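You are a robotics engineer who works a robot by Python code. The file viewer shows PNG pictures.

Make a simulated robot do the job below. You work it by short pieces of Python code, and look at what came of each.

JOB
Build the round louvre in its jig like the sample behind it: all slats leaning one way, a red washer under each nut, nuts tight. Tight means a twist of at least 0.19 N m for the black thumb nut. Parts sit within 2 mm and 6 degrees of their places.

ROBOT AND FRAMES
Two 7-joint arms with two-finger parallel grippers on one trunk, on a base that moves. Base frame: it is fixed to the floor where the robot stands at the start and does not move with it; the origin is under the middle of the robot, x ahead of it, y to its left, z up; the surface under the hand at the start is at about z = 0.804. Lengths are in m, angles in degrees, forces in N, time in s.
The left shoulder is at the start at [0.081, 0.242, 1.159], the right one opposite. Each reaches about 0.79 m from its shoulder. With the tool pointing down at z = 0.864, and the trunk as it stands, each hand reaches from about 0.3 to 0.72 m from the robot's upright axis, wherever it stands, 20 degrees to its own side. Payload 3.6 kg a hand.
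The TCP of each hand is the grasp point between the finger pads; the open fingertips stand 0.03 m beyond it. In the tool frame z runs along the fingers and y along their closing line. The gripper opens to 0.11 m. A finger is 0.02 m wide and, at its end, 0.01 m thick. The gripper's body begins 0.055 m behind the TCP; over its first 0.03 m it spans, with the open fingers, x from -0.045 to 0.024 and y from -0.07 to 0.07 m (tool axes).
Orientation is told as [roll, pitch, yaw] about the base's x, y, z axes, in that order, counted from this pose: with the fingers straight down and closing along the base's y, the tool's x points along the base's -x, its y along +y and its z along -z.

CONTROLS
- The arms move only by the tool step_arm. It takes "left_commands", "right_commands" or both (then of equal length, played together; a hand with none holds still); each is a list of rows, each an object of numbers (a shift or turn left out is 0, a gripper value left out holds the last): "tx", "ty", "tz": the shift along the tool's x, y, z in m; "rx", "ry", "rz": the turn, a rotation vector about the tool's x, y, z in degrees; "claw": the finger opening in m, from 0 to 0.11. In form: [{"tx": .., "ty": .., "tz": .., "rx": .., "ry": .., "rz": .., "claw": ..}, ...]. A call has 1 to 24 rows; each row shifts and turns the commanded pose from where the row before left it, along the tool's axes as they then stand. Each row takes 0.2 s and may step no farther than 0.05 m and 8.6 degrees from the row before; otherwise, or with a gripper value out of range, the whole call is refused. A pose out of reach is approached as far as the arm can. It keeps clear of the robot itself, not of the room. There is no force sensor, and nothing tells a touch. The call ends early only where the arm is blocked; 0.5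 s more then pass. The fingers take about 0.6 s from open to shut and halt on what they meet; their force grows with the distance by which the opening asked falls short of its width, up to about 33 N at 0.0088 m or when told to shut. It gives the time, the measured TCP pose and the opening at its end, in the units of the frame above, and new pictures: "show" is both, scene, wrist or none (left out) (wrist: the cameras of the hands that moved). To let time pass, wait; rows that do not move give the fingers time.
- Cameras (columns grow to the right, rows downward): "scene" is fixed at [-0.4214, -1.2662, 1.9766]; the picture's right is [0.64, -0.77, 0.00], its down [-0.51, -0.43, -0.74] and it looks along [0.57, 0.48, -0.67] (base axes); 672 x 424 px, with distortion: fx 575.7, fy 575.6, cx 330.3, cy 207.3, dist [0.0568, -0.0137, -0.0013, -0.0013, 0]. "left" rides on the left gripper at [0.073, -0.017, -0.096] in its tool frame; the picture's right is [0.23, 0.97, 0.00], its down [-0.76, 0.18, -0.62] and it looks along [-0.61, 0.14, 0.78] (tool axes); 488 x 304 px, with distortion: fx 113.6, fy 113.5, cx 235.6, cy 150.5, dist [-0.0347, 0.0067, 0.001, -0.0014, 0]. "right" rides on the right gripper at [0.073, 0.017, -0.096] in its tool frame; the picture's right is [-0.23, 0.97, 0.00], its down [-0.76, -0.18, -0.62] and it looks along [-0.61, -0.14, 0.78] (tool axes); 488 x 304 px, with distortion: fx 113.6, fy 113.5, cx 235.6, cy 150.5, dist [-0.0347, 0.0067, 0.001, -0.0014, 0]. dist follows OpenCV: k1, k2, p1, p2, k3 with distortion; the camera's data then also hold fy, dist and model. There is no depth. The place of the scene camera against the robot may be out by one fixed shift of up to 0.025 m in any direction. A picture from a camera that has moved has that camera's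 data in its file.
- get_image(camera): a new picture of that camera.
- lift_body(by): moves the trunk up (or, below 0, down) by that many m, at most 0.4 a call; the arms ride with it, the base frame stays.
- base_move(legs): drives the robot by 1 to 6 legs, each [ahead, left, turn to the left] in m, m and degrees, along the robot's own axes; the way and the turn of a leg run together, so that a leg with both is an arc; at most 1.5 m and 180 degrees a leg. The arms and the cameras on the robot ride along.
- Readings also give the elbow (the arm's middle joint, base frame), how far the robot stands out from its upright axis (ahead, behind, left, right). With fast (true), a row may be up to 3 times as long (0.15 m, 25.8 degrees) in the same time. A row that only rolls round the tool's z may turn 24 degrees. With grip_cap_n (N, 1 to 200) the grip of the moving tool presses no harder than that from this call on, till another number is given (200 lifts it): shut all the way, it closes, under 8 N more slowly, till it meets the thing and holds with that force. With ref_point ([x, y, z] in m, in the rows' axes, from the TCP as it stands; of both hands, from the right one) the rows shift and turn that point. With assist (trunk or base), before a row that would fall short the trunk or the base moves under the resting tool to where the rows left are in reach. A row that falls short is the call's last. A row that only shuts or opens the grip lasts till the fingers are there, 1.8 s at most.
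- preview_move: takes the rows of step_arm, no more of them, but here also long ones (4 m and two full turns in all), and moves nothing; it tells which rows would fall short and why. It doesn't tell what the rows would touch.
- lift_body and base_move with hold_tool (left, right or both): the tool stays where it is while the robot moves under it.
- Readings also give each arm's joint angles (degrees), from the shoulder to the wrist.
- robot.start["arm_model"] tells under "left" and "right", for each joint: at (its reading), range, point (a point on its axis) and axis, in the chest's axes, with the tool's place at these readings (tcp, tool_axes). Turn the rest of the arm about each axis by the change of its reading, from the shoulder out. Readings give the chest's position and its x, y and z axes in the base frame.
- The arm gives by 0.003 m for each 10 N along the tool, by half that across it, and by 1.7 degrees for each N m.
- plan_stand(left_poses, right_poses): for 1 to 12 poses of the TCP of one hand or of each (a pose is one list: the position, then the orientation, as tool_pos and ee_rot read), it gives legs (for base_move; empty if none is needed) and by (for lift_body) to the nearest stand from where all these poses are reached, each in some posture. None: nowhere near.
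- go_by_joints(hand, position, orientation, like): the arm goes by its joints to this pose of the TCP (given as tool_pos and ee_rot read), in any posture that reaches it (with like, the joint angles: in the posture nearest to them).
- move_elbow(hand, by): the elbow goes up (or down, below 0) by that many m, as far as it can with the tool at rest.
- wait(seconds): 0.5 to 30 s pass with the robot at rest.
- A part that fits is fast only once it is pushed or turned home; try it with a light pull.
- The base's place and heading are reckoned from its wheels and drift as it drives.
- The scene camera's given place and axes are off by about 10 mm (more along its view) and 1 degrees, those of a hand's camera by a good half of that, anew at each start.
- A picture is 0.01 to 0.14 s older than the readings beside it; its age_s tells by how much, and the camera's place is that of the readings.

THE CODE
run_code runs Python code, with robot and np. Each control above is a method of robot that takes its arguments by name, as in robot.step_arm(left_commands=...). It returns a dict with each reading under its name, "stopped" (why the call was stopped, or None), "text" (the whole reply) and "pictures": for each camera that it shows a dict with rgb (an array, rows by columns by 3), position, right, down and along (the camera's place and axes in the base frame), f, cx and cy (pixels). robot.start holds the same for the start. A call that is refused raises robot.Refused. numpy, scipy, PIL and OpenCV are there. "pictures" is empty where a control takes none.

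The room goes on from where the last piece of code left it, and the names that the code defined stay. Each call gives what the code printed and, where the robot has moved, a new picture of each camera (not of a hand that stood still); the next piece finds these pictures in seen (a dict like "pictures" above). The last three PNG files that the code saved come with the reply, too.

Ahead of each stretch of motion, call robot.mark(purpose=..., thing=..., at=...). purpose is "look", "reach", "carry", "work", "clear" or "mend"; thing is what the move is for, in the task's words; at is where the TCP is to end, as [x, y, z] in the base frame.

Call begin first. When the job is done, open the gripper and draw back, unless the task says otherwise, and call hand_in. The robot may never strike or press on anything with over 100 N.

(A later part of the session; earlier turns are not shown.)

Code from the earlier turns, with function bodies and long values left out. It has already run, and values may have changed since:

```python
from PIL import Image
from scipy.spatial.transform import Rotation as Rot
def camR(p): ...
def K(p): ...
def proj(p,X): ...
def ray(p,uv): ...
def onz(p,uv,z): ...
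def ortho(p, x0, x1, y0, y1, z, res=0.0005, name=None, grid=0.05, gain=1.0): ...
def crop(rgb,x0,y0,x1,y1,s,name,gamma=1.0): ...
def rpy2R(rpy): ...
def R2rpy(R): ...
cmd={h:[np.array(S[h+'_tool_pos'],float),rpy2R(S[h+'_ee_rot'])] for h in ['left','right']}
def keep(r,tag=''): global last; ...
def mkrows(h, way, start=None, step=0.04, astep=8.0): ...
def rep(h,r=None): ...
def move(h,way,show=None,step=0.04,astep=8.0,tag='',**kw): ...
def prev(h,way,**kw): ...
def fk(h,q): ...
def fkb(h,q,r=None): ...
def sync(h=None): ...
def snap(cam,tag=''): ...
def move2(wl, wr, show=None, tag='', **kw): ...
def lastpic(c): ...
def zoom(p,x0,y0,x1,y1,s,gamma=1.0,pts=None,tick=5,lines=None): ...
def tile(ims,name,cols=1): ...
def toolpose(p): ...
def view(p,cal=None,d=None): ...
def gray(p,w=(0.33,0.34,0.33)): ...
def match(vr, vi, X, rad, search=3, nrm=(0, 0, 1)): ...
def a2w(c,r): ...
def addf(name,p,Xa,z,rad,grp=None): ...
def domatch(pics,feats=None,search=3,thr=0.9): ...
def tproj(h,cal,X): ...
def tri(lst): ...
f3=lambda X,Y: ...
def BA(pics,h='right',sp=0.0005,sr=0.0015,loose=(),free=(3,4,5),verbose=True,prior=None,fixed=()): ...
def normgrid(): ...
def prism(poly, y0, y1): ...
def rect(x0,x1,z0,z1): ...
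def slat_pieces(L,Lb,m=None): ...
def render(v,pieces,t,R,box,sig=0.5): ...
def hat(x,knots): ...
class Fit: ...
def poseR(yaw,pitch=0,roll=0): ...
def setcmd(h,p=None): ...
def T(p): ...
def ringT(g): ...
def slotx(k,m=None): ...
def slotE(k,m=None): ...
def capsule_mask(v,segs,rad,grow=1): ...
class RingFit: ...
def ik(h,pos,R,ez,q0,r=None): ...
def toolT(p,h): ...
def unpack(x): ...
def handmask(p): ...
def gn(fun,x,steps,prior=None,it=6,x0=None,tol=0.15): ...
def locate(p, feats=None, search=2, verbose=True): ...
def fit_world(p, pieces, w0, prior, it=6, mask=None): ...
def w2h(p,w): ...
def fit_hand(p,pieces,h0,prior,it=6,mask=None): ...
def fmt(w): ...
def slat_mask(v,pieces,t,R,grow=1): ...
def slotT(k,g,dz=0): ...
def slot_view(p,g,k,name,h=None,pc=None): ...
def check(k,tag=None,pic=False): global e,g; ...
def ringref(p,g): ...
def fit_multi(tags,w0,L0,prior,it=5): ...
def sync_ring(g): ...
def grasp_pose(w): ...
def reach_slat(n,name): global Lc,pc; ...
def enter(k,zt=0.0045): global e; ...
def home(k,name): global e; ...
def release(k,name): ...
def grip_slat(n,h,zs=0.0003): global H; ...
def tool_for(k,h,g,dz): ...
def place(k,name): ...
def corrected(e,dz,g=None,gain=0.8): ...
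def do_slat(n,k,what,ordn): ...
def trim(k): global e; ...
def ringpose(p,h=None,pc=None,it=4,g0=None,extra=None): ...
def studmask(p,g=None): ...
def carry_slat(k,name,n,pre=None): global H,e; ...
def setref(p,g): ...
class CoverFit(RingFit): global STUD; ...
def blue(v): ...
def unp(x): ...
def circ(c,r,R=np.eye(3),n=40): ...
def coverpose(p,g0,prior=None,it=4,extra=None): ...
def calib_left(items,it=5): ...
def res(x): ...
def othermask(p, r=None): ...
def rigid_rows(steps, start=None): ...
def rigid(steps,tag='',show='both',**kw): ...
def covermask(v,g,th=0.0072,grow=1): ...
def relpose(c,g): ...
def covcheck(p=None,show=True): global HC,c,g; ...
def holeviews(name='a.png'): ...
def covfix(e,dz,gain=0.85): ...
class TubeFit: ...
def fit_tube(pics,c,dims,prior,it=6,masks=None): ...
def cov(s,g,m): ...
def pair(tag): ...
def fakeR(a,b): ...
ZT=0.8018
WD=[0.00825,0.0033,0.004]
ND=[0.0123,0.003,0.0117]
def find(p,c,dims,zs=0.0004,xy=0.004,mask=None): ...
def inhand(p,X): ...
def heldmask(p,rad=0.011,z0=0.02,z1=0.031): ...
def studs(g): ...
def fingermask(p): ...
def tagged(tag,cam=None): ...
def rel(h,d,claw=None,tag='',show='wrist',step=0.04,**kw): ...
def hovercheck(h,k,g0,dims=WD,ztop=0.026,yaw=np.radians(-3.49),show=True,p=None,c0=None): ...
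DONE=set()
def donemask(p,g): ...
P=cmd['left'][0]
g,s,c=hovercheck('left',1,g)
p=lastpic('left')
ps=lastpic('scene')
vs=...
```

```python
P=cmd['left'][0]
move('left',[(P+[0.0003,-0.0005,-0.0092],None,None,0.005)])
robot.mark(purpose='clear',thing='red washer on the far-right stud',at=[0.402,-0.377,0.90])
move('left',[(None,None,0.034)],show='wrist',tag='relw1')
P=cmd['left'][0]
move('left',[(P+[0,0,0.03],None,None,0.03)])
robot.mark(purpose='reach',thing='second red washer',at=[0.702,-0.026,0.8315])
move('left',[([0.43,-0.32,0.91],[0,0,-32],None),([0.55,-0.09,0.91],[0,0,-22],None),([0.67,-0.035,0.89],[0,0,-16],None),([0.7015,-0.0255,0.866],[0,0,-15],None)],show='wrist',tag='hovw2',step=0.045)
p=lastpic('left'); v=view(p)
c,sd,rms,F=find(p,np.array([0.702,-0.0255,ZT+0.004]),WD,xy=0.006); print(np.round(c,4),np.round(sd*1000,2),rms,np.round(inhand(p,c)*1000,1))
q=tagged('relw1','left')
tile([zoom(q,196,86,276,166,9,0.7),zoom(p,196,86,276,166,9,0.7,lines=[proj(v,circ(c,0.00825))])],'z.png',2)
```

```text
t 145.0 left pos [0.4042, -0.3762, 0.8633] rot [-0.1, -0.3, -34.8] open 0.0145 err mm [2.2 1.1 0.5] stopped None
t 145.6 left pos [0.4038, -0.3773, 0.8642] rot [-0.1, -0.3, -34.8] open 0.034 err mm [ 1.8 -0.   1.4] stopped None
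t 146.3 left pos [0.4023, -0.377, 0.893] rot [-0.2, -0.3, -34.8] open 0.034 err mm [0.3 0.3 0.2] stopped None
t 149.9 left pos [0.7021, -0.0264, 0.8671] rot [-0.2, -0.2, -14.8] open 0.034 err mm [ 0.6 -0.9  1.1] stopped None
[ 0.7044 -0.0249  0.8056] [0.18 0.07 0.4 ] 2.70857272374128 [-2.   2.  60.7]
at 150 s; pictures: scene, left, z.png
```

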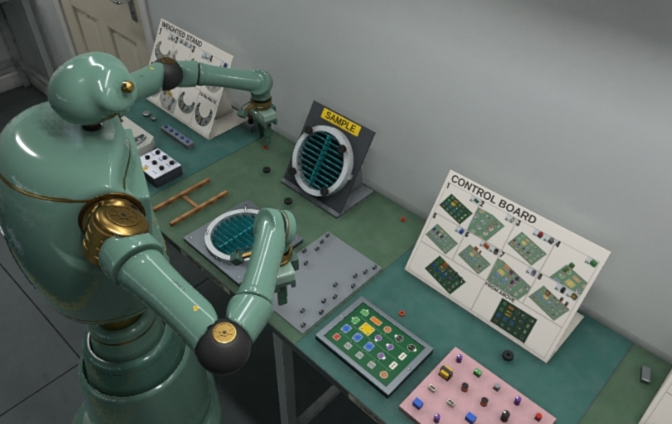

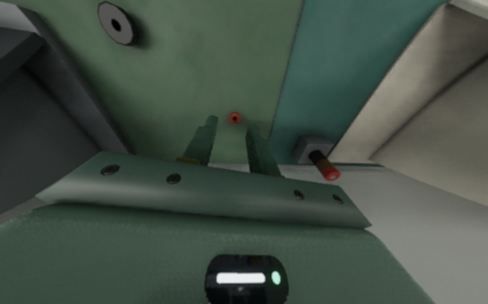

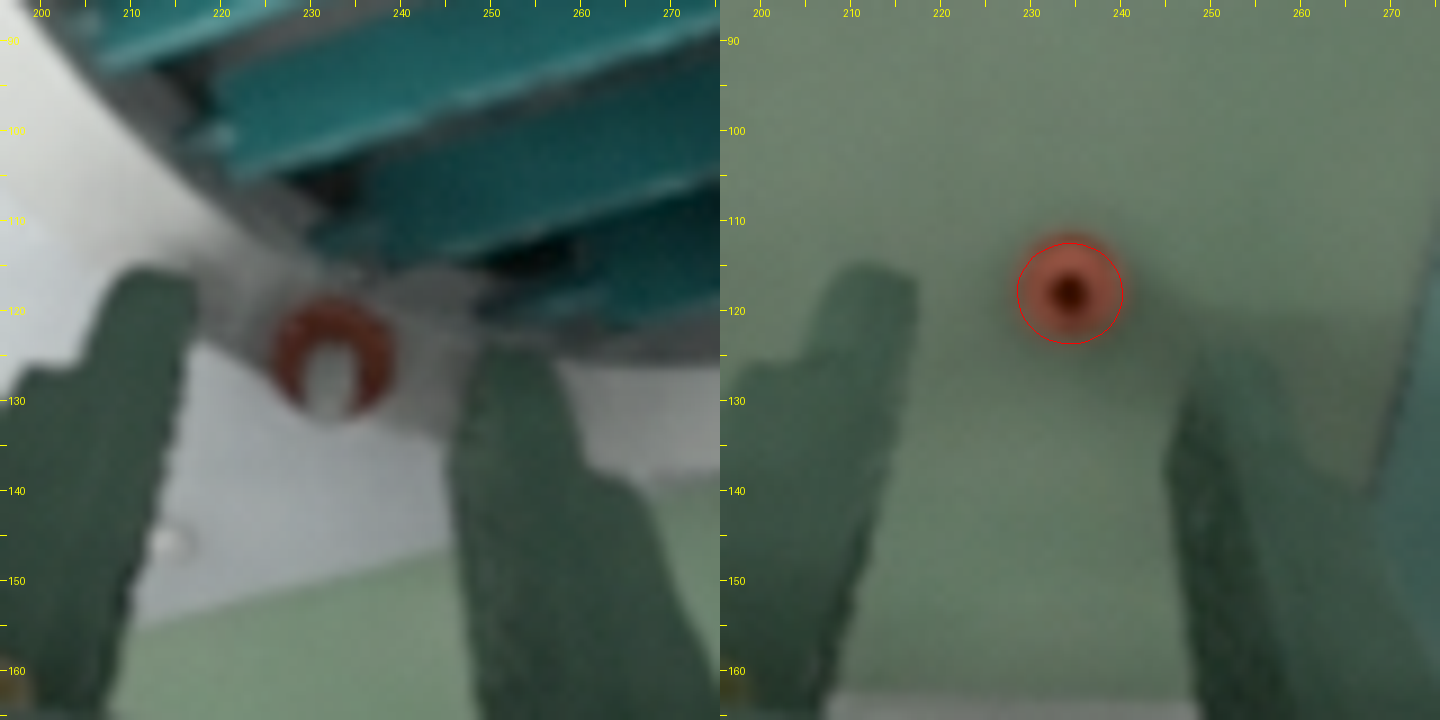

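```python
GC={'left':np.array([0.0007,-0.0011]),'right':np.array([0.0,-0.0005])}
def pick(h,c,z,claw_pre=None,cap=14,tag=''):
    p=lastpic(h); t,R=view(p)['T']
    d=c-(t+R@np.r_[GC[h],0.026]); d[2]=0
    P=cmd[h][0]+d
    move(h,[(np.r_[P[:2],z+0.012],None,claw_pre),(np.r_[P[:2],z],None,None,0.012)])
    move(h,[(None,None,0.0)],grip_cap_n=cap,show='wrist',tag=tag)
pick('left',c,0.8312,0.03,tag='gripw2')
p=lastpic('left'); v=view(p); t,R=v['T']
c2,sd2,rms2,F2=find(p,t+R@[0,0,0.026],WD,zs=0.0005,xy=0.002); print(np.round(inhand(p,c2)*1000,2),np.round(sd2*1000,2),rms2)
tile([zoom(p,206,96,266,156,10,0.7,lines=[proj(v,circ(c2,0.00825))])],'z.png')
```

```text
t 150.7 left pos [0.7051, -0.024, 0.8314] rot [-0.3, -0.1, -14.8] open 0.0305 err mm [ 0.1 -0.6  0.2] stopped None
t 151.8 left pos [0.7046, -0.0244, 0.8316] rot [-0.1, 0.0, -14.8] open 0.0153 err mm [-0.4 -1.   0.4] stopped None
[ 0.17 -0.89 25.93] [0.27 0.23 0.49] 2.450419472724701
at 152 s; pictures: scene, left, z.png
```

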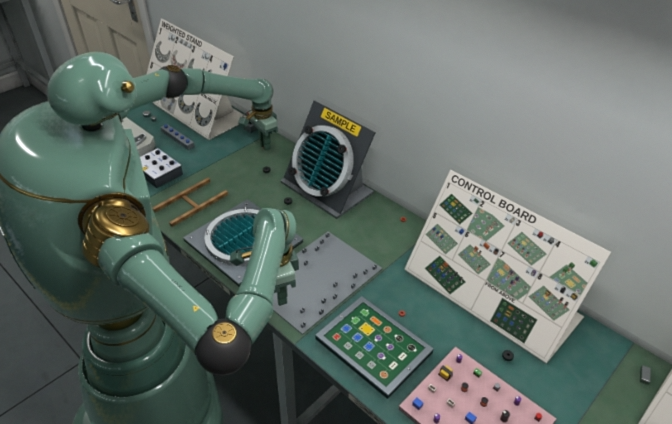

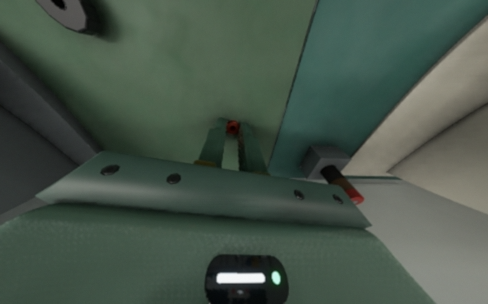

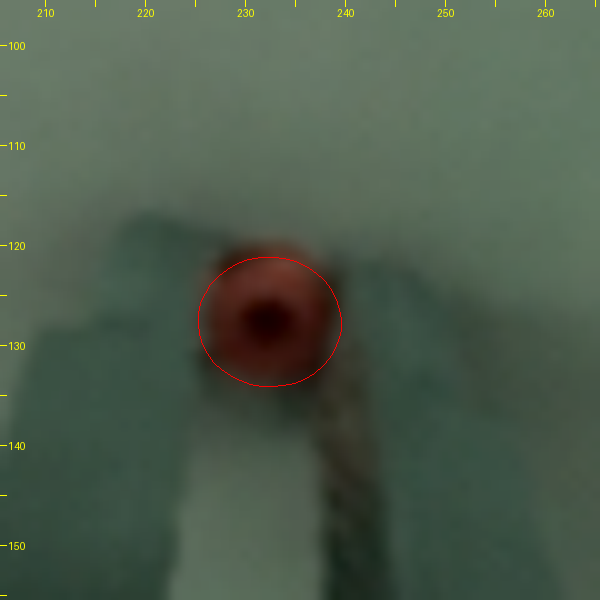

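```python
robot.mark(purpose='carry',thing='second red washer to the far-left stud',at=[0.411,-0.240,0.863])
P=cmd['left'][0]
way=[(P+[0,0,0.02],None,None),([0.67,-0.04,0.885],[0,0,-17],None),([0.55,-0.115,0.90],[0,0,-22],None),([0.43,-0.225,0.897],[0,0,-25],None),([0.4113,-0.2395,0.8845],[0,0,-25],None,0.015)]
move('left',way,show='wrist',tag='hovw2s',step=0.045)
DONE={1}
g,s,c=hovercheck('left',0,g)
```

```text
t 155.7 left pos [0.4128, -0.2389, 0.8841] rot [-0.2, -0.1, -24.7] open 0.0152 err mm [ 1.5  0.6 -0.4] stopped None
cover [ 337.09 -304.94  833.13][-3.49 -0.16 -0.25] rms 4.5 stud [ 0.4105 -0.24    0.833 ]
part [ 0.4113 -0.2397  0.8578] in hand [ 1.42 -1.31 26.19] rms 3.8
stud - part mm [-0.82 -0.29] bottom over cover mm 20.8
at 156 s; pictures: scene, left, z.png
```

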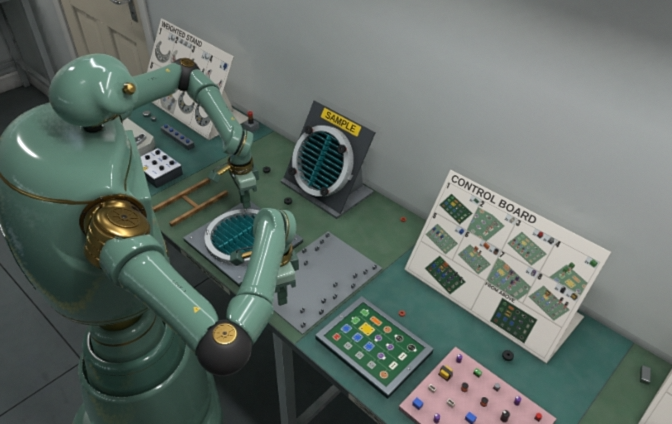

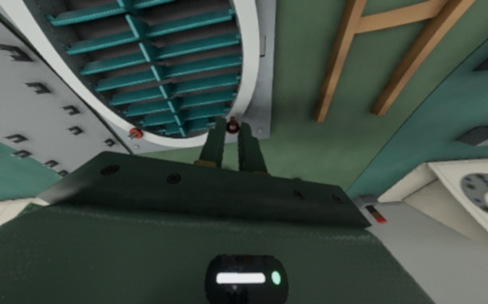

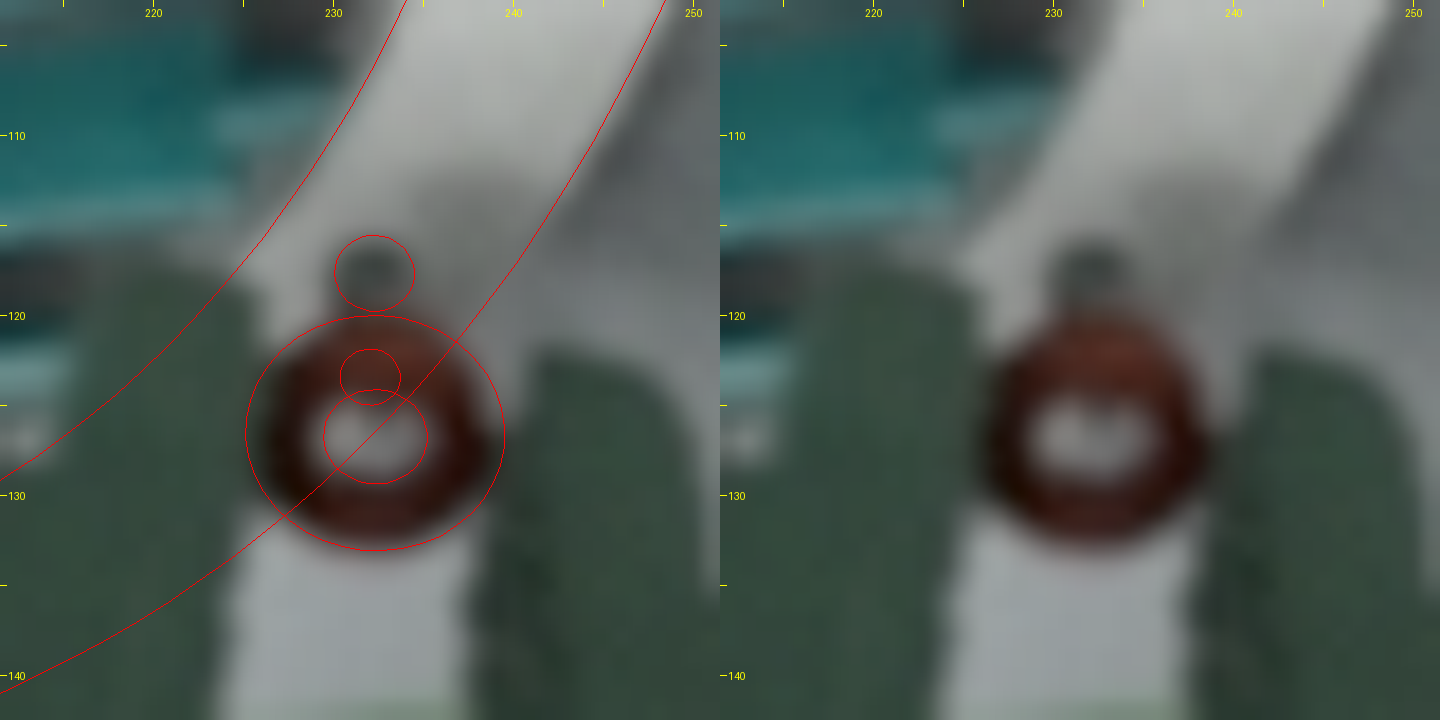

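```python
P=cmd['left'][0]
move('left',[(P+[-0.0003,-0.0002,-0.009],None,None,0.003),(P+[-0.0003,-0.0002,-0.020],None,None,0.006)],show='wrist',tag='onw2')
g,s,c=hovercheck('left',0,g)
p=lastpic('left')
for nm,c0,d in (('n1',[0.543,-0.2855,ZT+0.0117],ND),('n2',[0.612,-0.1228,ZT+0.0117],ND)):
    for q in [tagged('hovw2','left')]:
        c,sd,rms,F=find(q,np.array(c0),d,xy=0.008); print(nm,np.round(c,4),np.round(sd*1000,1),round(rms,1))
```

```text
t 157.3 left pos [0.4121, -0.2397, 0.8633] rot [-0.2, -0.1, -24.7] open 0.0152 err mm [ 1.1 -0.  -1.2] stopped None
cover [ 336.19 -304.37  832.92][-3.49 -0.06 -0.17] rms 4.0 stud [ 0.4096 -0.2394  0.8328]
part [ 0.4112 -0.2417  0.8374] in hand [-0.24 -2.07 25.99] rms 3.7
stud - part mm [-1.58  2.25] bottom over cover mm 0.6
Traceback (most recent call last):
  File "code94", line 7, in <module>
    c,sd,rms,F=find(q,np.array(c0),d,xy=0.008); print(nm,np.round(c,4),np.round(sd*1000,1),round(rms,1))
               ~~~~^^^^^^^^^^^^^^^^^^^^^^^^^^^
  File "code80", line 4, in find
    x,sd,rms,F=fit_tube([p],c,dims,[xy,xy,zs,2e-5,2e-5,2e-5],masks=None if mask is None else [mask]); return x[:3],sd[:3],rms,F[0]
               ~~~~~~~~^^^^^^^^^^^^^^^^^^^^^^^^^^^^^^^^^^^^^^^^^^^^^^^^^^^^^^^^^^^^^^^^^^^^^^^^^^^^^
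  File "code77", line 29, in fit_tube
    F=[TubeFit(view(p),x[:3],*x[3:],mask=handmask(p) if masks is None else masks[i]) for i,p in enumerate(pics)]
       ~~~~~~~^^^^^^^^^^^^^^^^^^^^^^^^^^^^^^^^^^^^^^^^^^^^^^^^^^^^^^^^^^^^^^^^^^^^^^
  File "code77", line 9, in __init__
    P=s.d*((c-v['position'])@s.Rm[:,2]); s.s=0.2*SS*0.5*(np.hypot(*np.gradient(P[...,0]))+np.hypot(*np.gradient(P[...,1]))).mean()
                                                                   ~~~~~~~~~~~^^^^^^^^^^
ValueError: Shape of array too small to calculate a numerical gradient, at least (edge_order + 1) elements are required.
at 157 s; pictures: scene, left, z.png
```

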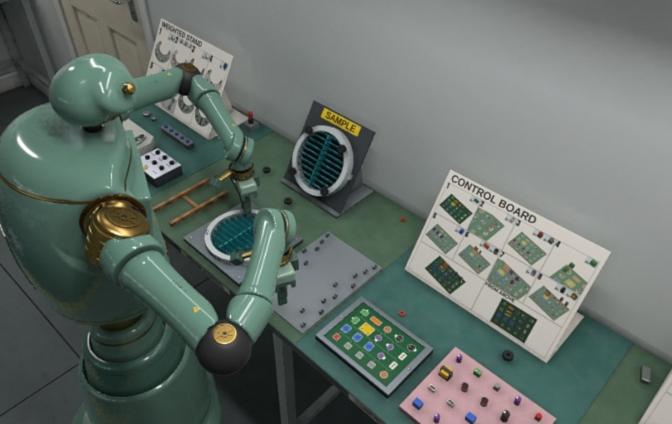

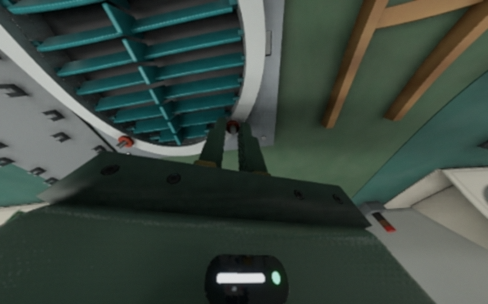

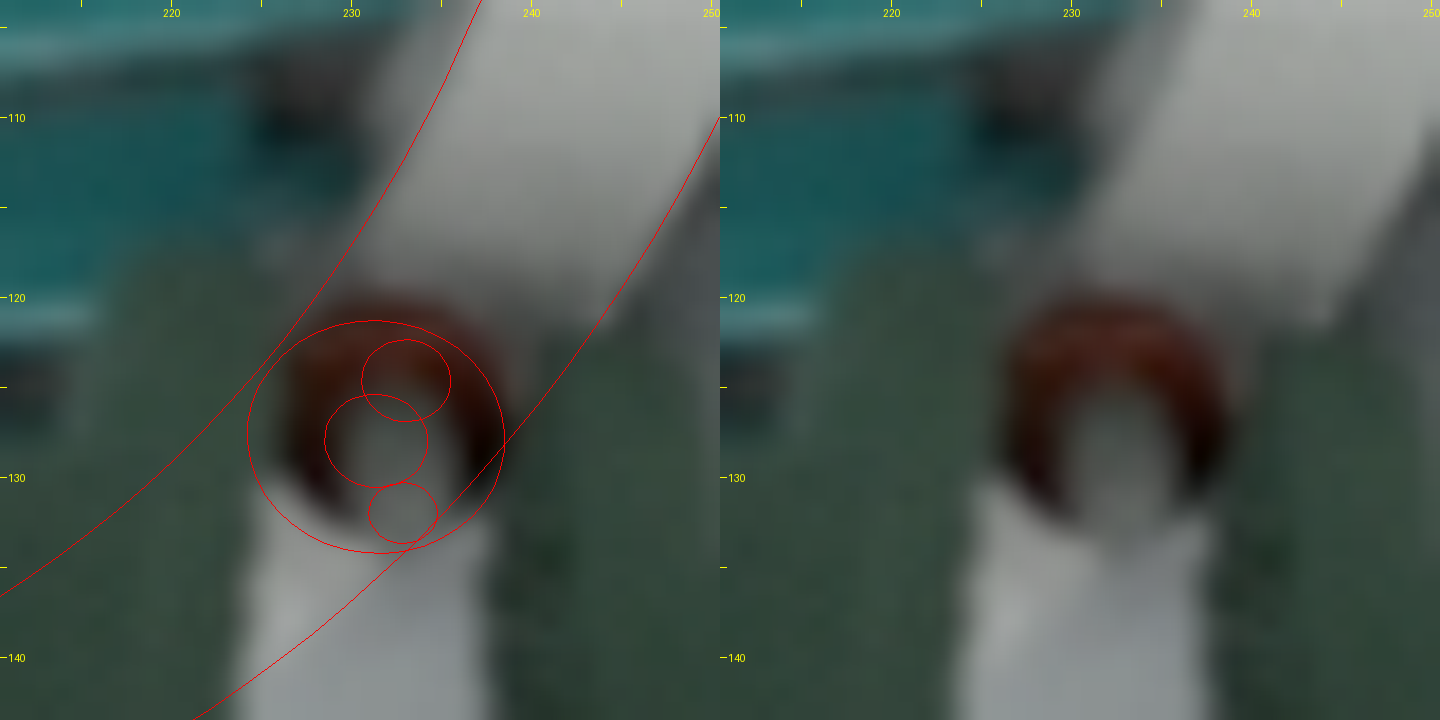

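```python
q=tagged('hovw2','left'); q2=tagged('gripw2','left')
c,sd,rms,F=find(q,np.array([0.612,-0.1228,ZT+0.0117]),ND,xy=0.008); print('n2',np.round(c,4),np.round(sd*1000,1),round(rms,1)); n2=c.copy()
o1=Image.fromarray(ortho(view(q),c[0]-0.025,c[0]+0.025,c[1]-0.025,c[1]+0.025,c[2],res=0.00008,gain=1.6))
o2=Image.fromarray(ortho(view(q2),c[0]-0.025,c[0]+0.025,c[1]-0.025,c[1]+0.025,c[2],res=0.00008,gain=1.6))
tile([zoom(q,88,0,150,56,10,0.6),zoom(q2,36,0,98,56,10,0.6),o1,o2],'z.png',2)
```

```text
n2 [ 0.6105 -0.1264  0.8131] [0.1 0.2 0.3] 3.5
at 157 s; pictures: z.png
```

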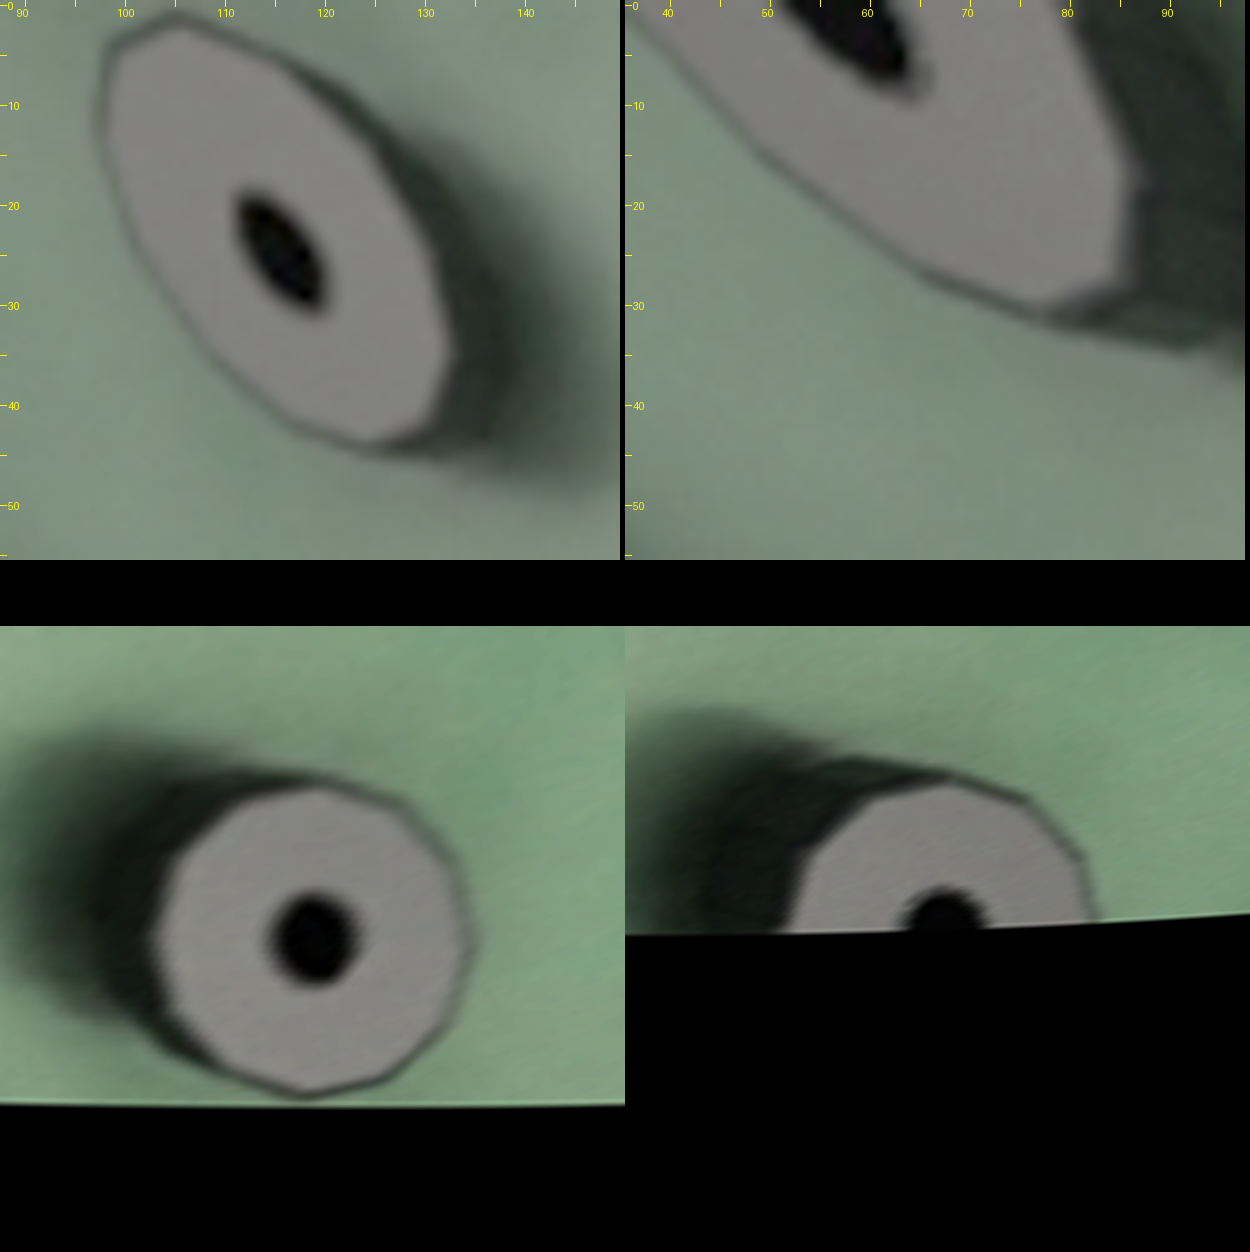

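```python
q=tagged('hovw2','left'); v=view(q); t,R=v['T']; o=q['open']/2
L=[]
for sy in (-1,1):
    X=np.array([[0.01,sy*o,0.0],[0.01,sy*o,0.03],[-0.01,sy*o,0.03],[-0.01,sy*o,0.0],[-0.01,sy*o,-0.03]]); X[:,1]-=0.0011
    L.append(proj(v,t+X@R.T))
    X=np.array([[0.01,sy*o,0.03],[0.01,sy*(o+0.01),0.03],[0.01,sy*(o+0.01),0.01]]); X[:,1]-=0.0011
    L.append(proj(v,t+X@R.T))
a=dict(q); a['rgb']=np.clip((q['rgb'].astype(float)-q['rgb'][110:170,195:275].min())*2.0,0,255).astype(np.uint8)
tile([zoom(a,192,106,282,176,14,0.8,lines=L),zoom(a,192,106,282,176,14,0.8)],'z.png',1)
```

```text
at 157 s; pictures: z.png
```

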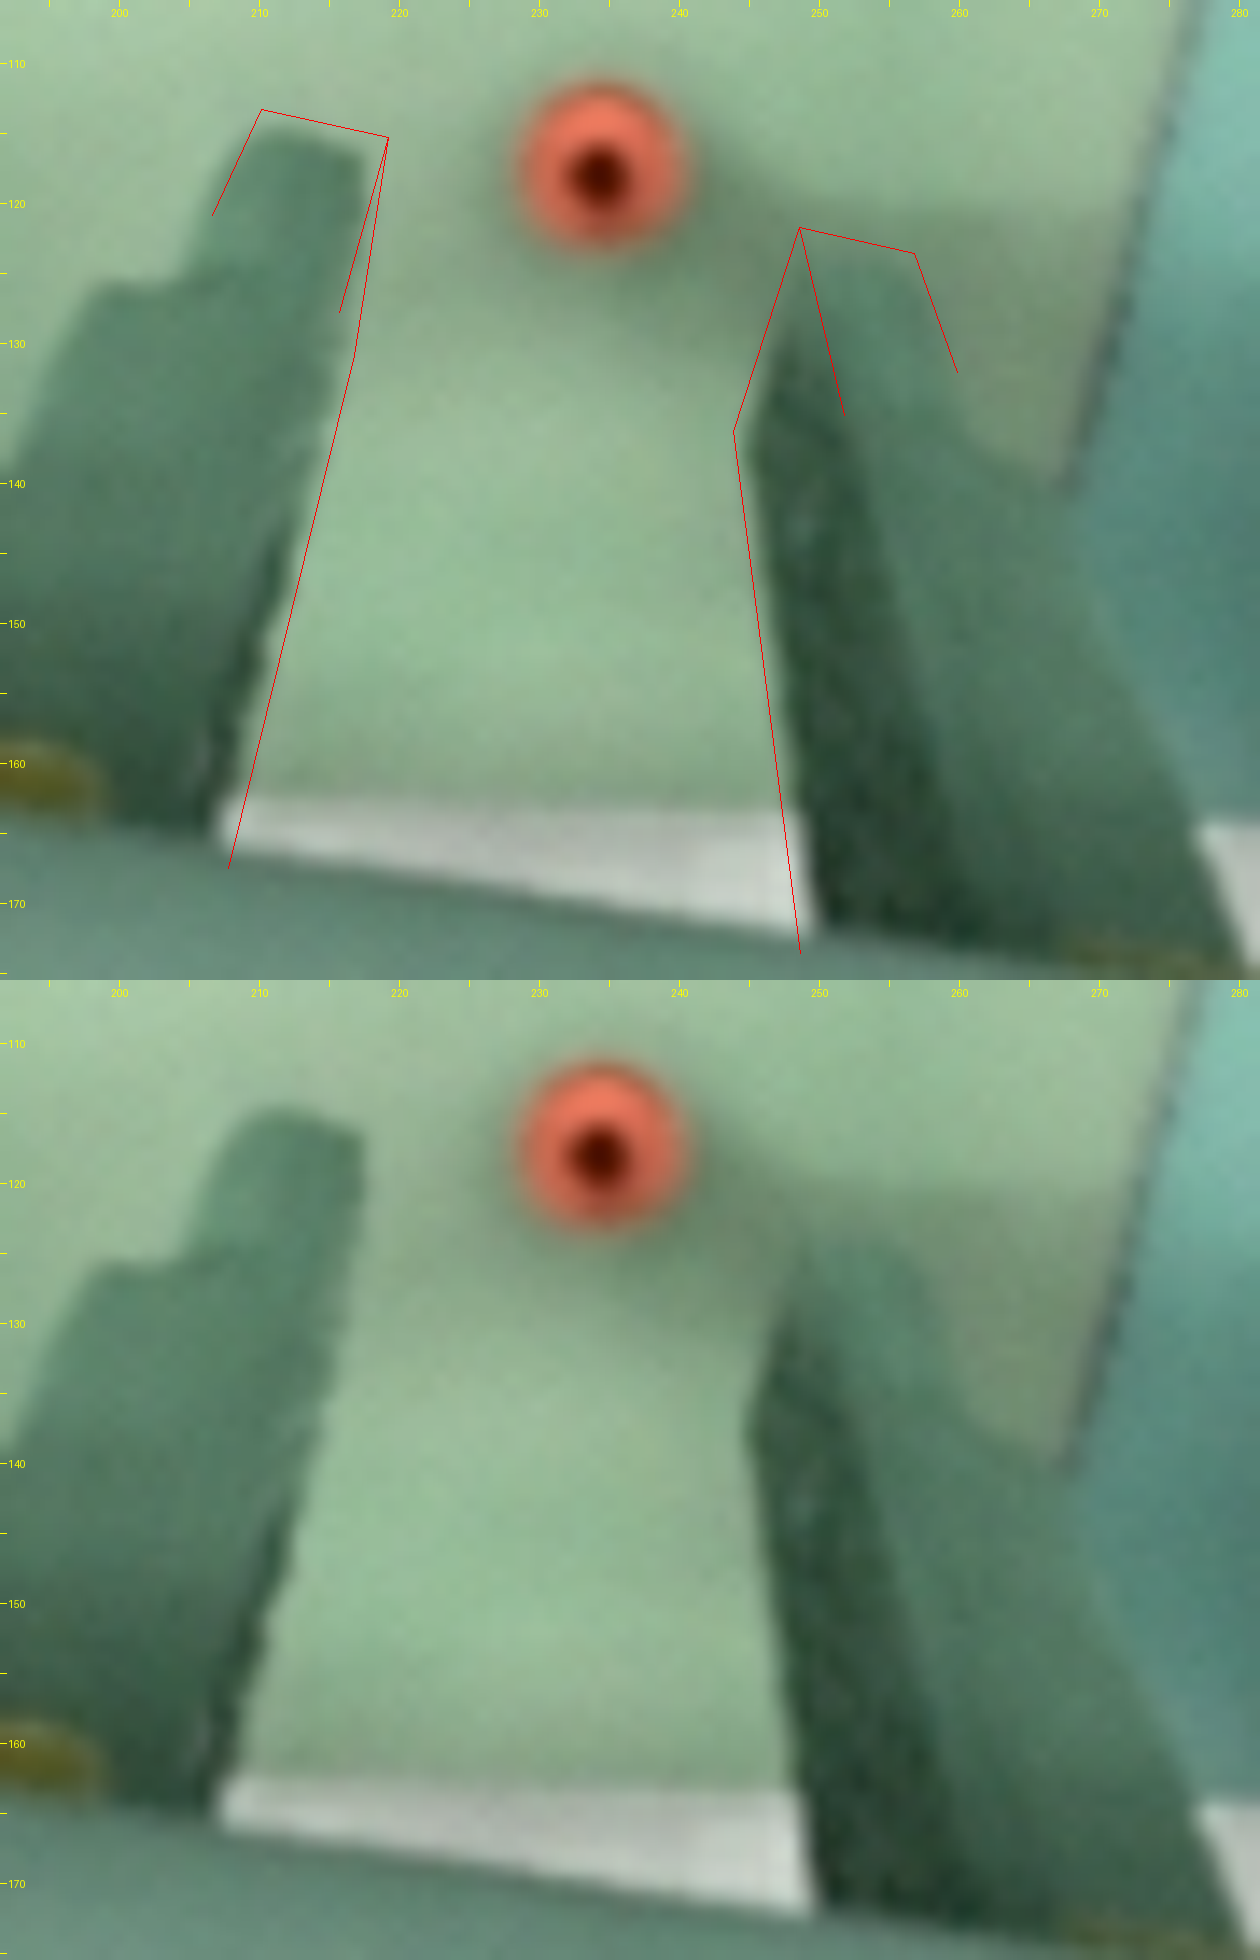

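```python
qa=tagged('liftw1','left'); qb=tagged('hovw1','left'); qc=tagged('hovw2','left')
tile([zoom(qa,0,120,160,240,6,0.6,tick=10),zoom(qb,250,130,410,250,6,0.6,tick=10),zoom(qc,0,0,160,200,4,0.5,tick=10),zoom(lastpic('scene'),270,90,390,220,6,0.7,tick=10)],'z.png',2)
v=view(qc); t,R=v['T']
for uv in [(104,151),(340,186),(37,196),(372,226)]:
    d=R.T@ray(v,np.array(uv,float))[0]; o=R.T@(v['position']-t)
    print(uv,[np.round(o+d*(z-o[2])/d[2],4) for z in (-0.055,-0.065)])
```

```text
(104, 151) [array([ 0.0183, -0.0604, -0.055 ]), array([ 0.0294, -0.0477, -0.065 ])]
(340, 186) [array([ 0.0187,  0.0613, -0.055 ]), array([ 0.0297,  0.0416, -0.065 ])]
(37, 196) [array([-0.0317, -0.118 , -0.055 ]), array([-0.0073, -0.0899, -0.065 ])]
(372, 226) [array([-0.0336,  0.1536, -0.055 ]), array([-0.0087,  0.1092, -0.065 ])]
at 157 s; pictures: z.png
```

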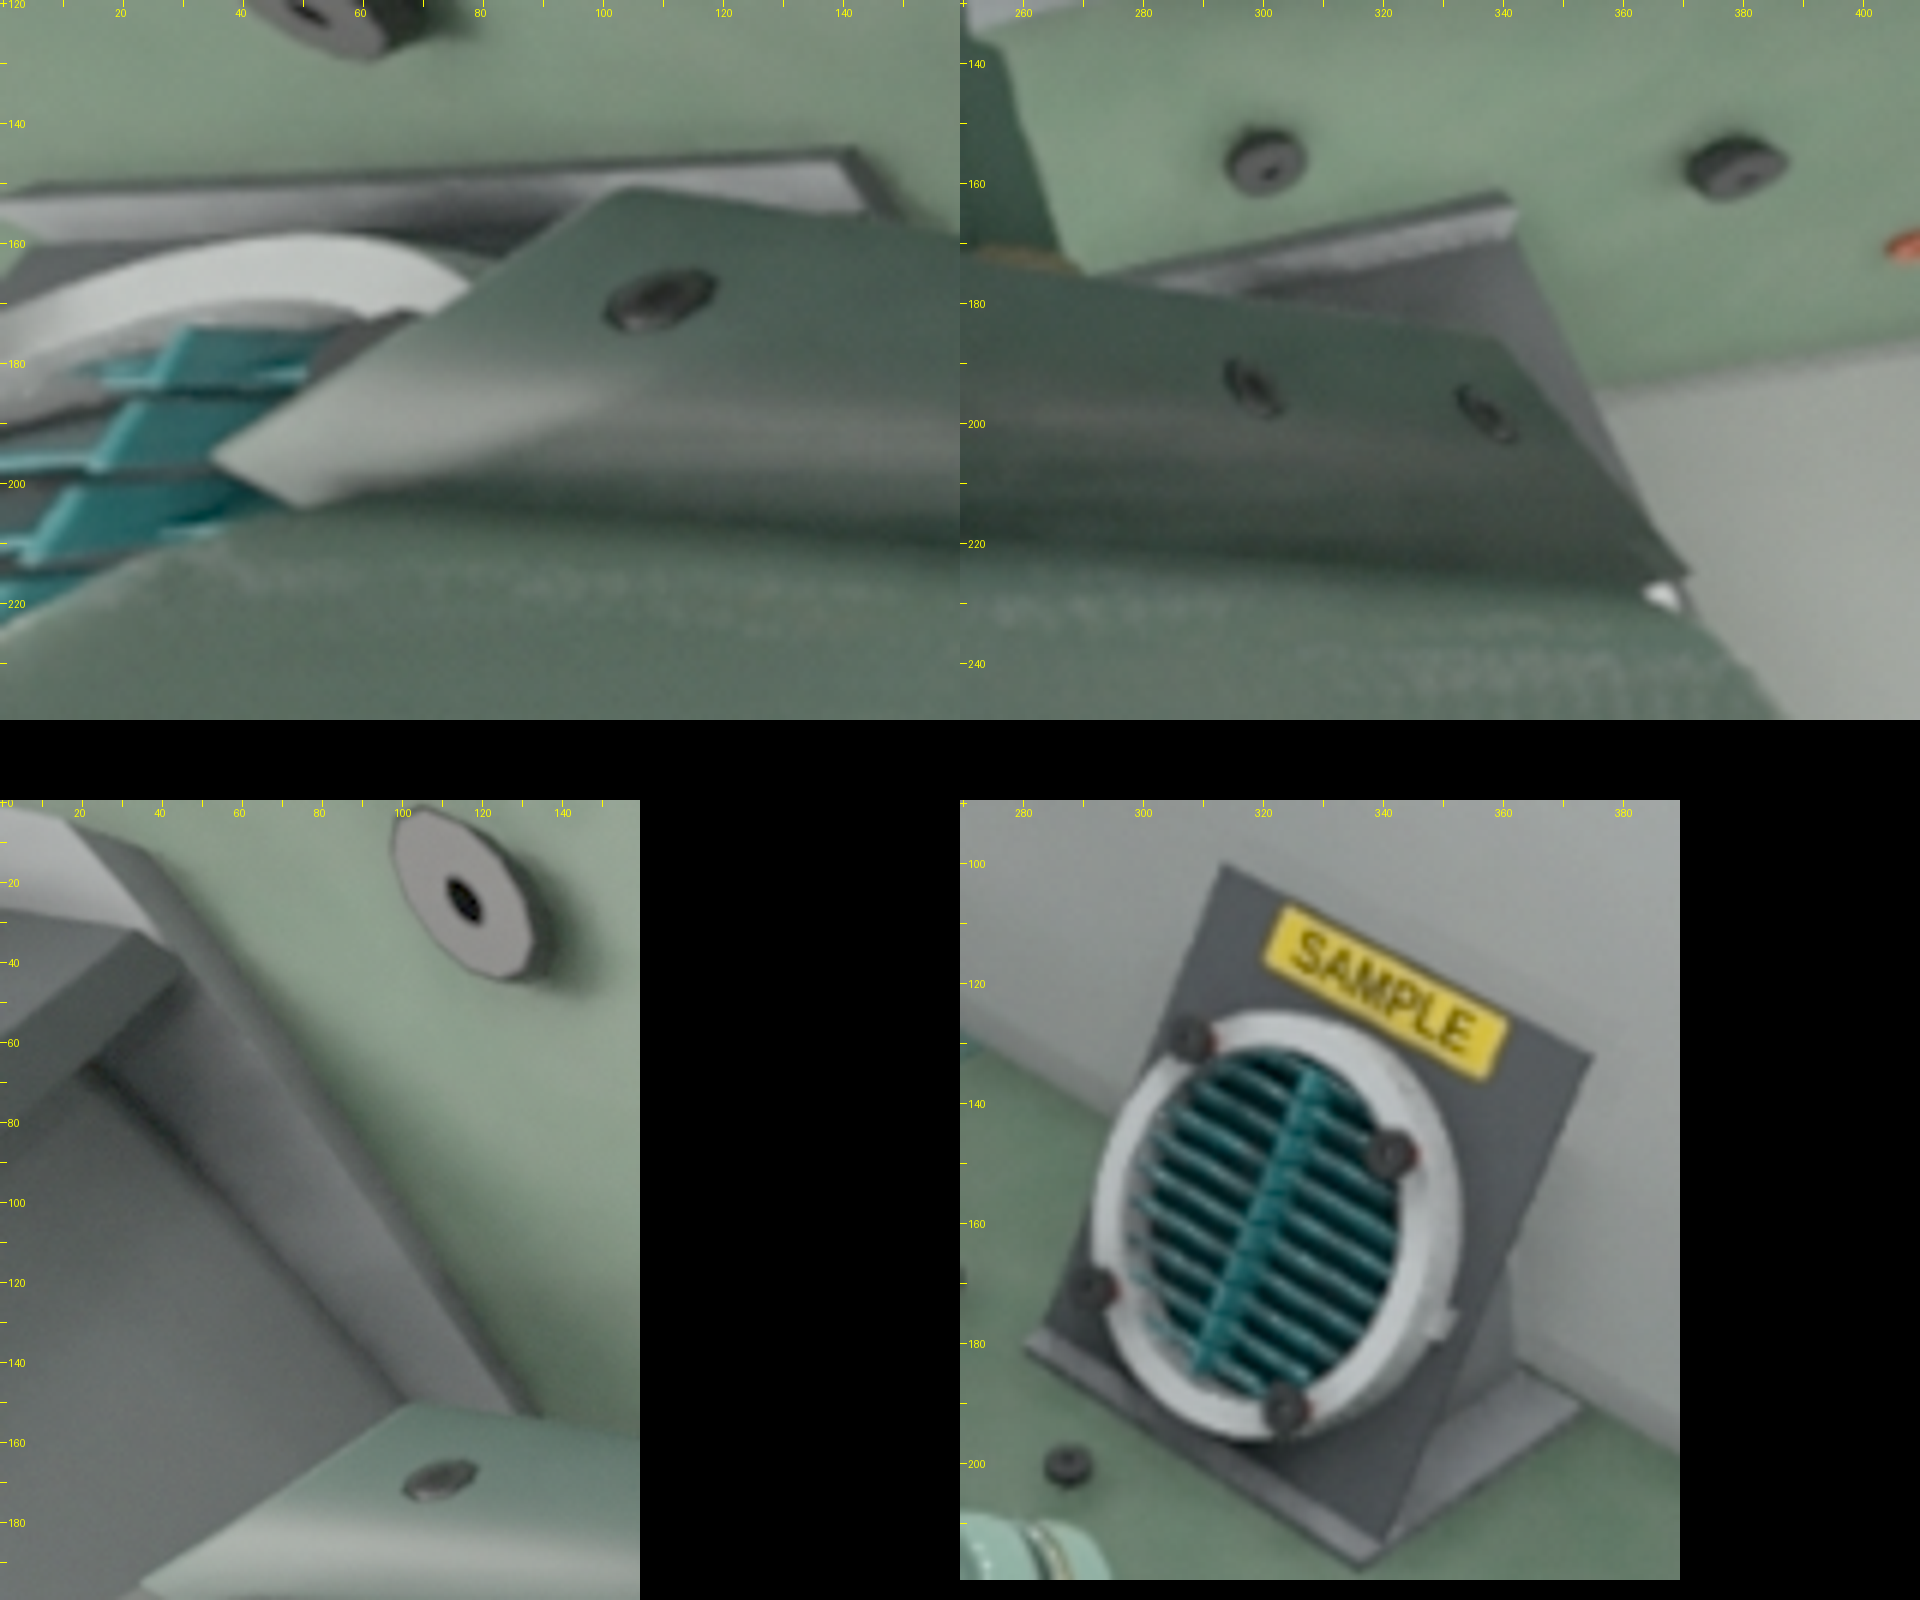

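```python
va,vb,vc=view(qa),view(qb),view(qc)
print('base front-left bottom',onz(va,[[142,144]],ZT),onz(vb,[[339.5,161.5]],ZT),onz(vc,[[37,13]],ZT))
print('base left edge bottom',onz(vc,[[134,154]],ZT))
print('base front edge',onz(va,[[7,150]],ZT),onz(vb,[[271,175]],ZT))
print('board lower-left corner',tri([(vb,np.array([341.,168.5])),(vc,np.array([33.5,31.5]))]))
# corrected scene view: fit shift+rot from known points
ps=lastpic('scene')
K=[([0.7044,-0.0249,0.804],[264.7,146.7]),([0.6110,-0.1245,0.8131],[266.2,168.7]),([0.543,-0.2855,0.8133],[287.7,199.8]),([0.4223,-0.798,0.804],[402,313.3]),([0.482,-1.062,0.813],[508,355]),([0.410,-0.2398,0.850],[245.1,207.5])]
from scipy.optimize import least_squares
def scv(x):
    q=dict(ps); Rr=Rot.from_rotvec(x[3:]).as_matrix(); q['position']=np.array(ps['position'])+x[:3]
    for k in ('right','down','along'): q[k]=Rr@np.array(ps[k])
    return q
sol=least_squares(lambda x:np.r_[np.concatenate([(proj(scv(x),np.array(a))-b)/0.7 for a,b in K]),x[:3]/0.025,x[3:]/0.02],np.zeros(6)); VS=scv(sol.x); SCX=sol.x; print(np.round(sol.x,4),np.round(sol.fun,1))
# sample plane
yawS=np.radians(-3.5); fw=np.array([np.cos(yawS),np.sin(yawS),0]); lf=np.array([-fw[1],fw[0],0])
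A=onz(VS,[[283.5,177.5],[339.5,212.5]],0.812); print('board bottom',A)
def onplane(v,uv,P0,n): d=ray(v,np.array(uv,float))[0]; return v['position']+d*((P0-v['position'])@n)/(d@n)
TL=onplane(VS,[313.5,100],A[0],lf); TR=onplane(VS,[375,132],A[1],lf); print('top',TL,TR)
mid=(A[0]+A[1])/2
for nm,uv,dy in (('LL nut',[291.5,171],0.0693),('LR nut',[323.5,191],-0.0693),('UL',[307.5,129],0.0693),('ring bottom',[307,192],0.0),('ring left',[292,160],0.106)):
    print(nm,np.round(onplane(VS,uv,mid+lf*dy,lf),4))
print('w4',onz(VS,[[403.5,219.3]],0.804))
```

```text
base front-left bottom [[ 0.60097743 -0.19764924  0.8018    ]] [[ 0.60143281 -0.19717888  0.8018    ]] [[ 0.6015509  -0.19782988  0.8018    ]]
base left edge bottom [[ 0.76762264 -0.2112624   0.8018    ]]
base front edge [[ 0.584      -0.44165822  0.8018    ]] [[ 0.58789726 -0.35292822  0.8018    ]]
board lower-left corner (array([ 0.61370205, -0.19965212,  0.81311438]), [array([-0.13,  0.38]), array([ 0.54, -0.87])])
[ 0.0213  0.0296  0.0151 -0.0069 -0.0082  0.001 ] [ 0.4 -0.1 -0.   0.3  0.1  0.9 -0.5  0.3  0.3 -0.5 -0.3 -0.8  0.9  1.2
  0.6 -0.3 -0.4  0. ]
Traceback (most recent call last):
  File "code98", line 17, in <module>
    A=onz(VS,[[283.5,177.5],[339.5,212.5]],0.812); print('board bottom',A)
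  File "code2", line 22, in onz
    d=ray(p,uv); t=(z-p['position'][2])/d[:,2]
  File "code2", line 18, in ray
    n=cv2.undistortPointsIter(uv,K(p),np.array(p['dist'],float),None,None,(cv2.TERM_CRITERIA_COUNT|cv2.TERM_CRITERIA_EPS,100,1e-10)).reshape(-1,2)
                                 ~^^^
TypeError: 'list' object is not callable
at 157 s; pictures: none, as the robot has not moved
```

```python
KP=K
def K(p): return np.array([[p['f'],0,p['cx']],[0,p['fy'],p['cy']],[0,0,1.]])
print('check',onz(va,[[142,144]],ZT))
A=onz(VS,[[283.5,177.5],[339.5,212.5]],0.812); print('board bottom',A)
def onplane(v,uv,P0,n): d=ray(v,np.array(uv,float))[0]; return v['position']+d*((P0-v['position'])@n)/(d@n)
TL=onplane(VS,[313.5,100],A[0],lf); TR=onplane(VS,[375,132],A[1],lf); print('top',TL,TR)
mid=(A[0]+A[1])/2
for nm,uv,dy in (('LL nut',[291.5,171],0.0693),('LR nut',[323.5,191],-0.0693),('UL',[307.5,129],0.0693),('ring bottom',[307,192],0.0),('ring left',[292,160],0.106)):
    print(nm,np.round(onplane(VS,uv,mid+lf*dy,lf),4))
print('w4',onz(VS,[[403.5,219.3]],0.804))
```

```text
check [[ 0.60097743 -0.19764924  0.8018    ]]
board bottom [[ 0.61666726 -0.19722886  0.812     ]
 [ 0.60600304 -0.44067194  0.812     ]]
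top [ 0.75693494 -0.205808    1.03912178] [ 0.7498081  -0.44946744  1.03430589]
LL nut [ 0.6022 -0.249   0.8745]
LR nut [ 0.5936 -0.3873  0.8757]
UL [ 0.6747 -0.2534  0.9954]
ring bottom [ 0.5961 -0.318   0.8313]
ring left [ 0.6416 -0.2146  0.8773]
w4 [[ 0.7154694  -0.60049326  0.804     ]]
at 157 s; pictures: none, as the robot has not moved
```

```python
way=[([0.44,-0.215,0.905],[0,0,-12],None),([0.56,-0.135,0.90],[0,0,32],None),([0.611,-0.1245,0.868],[0,0,44],None)]
prev('left',[(cmd['left'][0]+[0,0,0.03],None,None)]+way+[([0.611,-0.1245,0.833],[0,0,44],None),([0.56,-0.135,0.90],[0,0,55],None),([0.41,-0.24,0.89],[0,0,80],None)])
```

```text
left hand would fall short: row 8 (row 8: joint 3, 7 at its end (1 is at the shoulder); short by 0.091 m and 12.0 degrees; another posture of the arm reaches the last pose; with assist the robot looks for a place from which the rows are in reach)
at 157 s; pictures: scene
```

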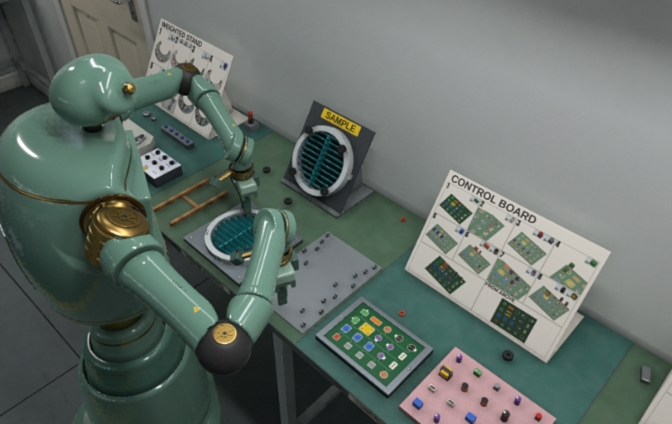

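```python
robot.mark(purpose='clear',thing='red washer on the far-left stud',at=[0.411,-0.240,0.893])
move('left',[(None,None,0.04)])
P=cmd['left'][0]
move('left',[(P+[0,0,0.028],None,None,0.03)],show='wrist',tag='afterw2')
robot.mark(purpose='reach',thing='black thumb nut left of the sample',at=[0.611,-0.125,0.833])
move('left',[([0.44,-0.21,0.90],[0,0,-17],0.044),([0.56,-0.125,0.895],[0,0,8],None),([0.611,-0.1235,0.868],[0,0,14],None)],show='wrist',tag='hovn2',step=0.045)
p=lastpic('left'); v=view(p)
ND2=[0.0126,0.0034,0.0117]
c,sd,rms,F=find(p,np.array([0.611,-0.125,ZT+0.0117]),ND2,xy=0.006); print(np.round(c,4),np.round(sd*1000,2),rms,np.round(inhand(p,c)*1000,1))
q=tagged('afterw2','left')
o1=Image.fromarray(ortho(v,c[0]-0.025,c[0]+0.025,c[1]-0.025,c[1]+0.025,c[2],res=0.00008,gain=1.6))
tile([zoom(q,196,86,276,166,8,0.7),zoom(p,196,86,276,166,8,0.7,lines=[proj(v,circ(c,0.0126))]),o1],'z.png',3)
```

```text
t 158.0 left pos [0.4122, -0.2394, 0.8634] rot [-0.2, -0.1, -24.7] open 0.0402 err mm [ 1.2  0.3 -1.1] stopped None
t 158.7 left pos [0.4124, -0.2389, 0.8928] rot [-0.2, -0.1, -24.7] open 0.0402 err mm [1.4 0.8 0.3] stopped None
t 160.7 left pos [0.6117, -0.1243, 0.8694] rot [-0.3, 0.2, 14.1] open 0.0444 err mm [ 0.7 -0.8  1.4] stopped None
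[ 0.6133 -0.125   0.8132] [0.14 0.1  0.37] 2.490151666565493 [-0.4 -1.  55.1]
at 161 s; pictures: scene, left, z.png
```

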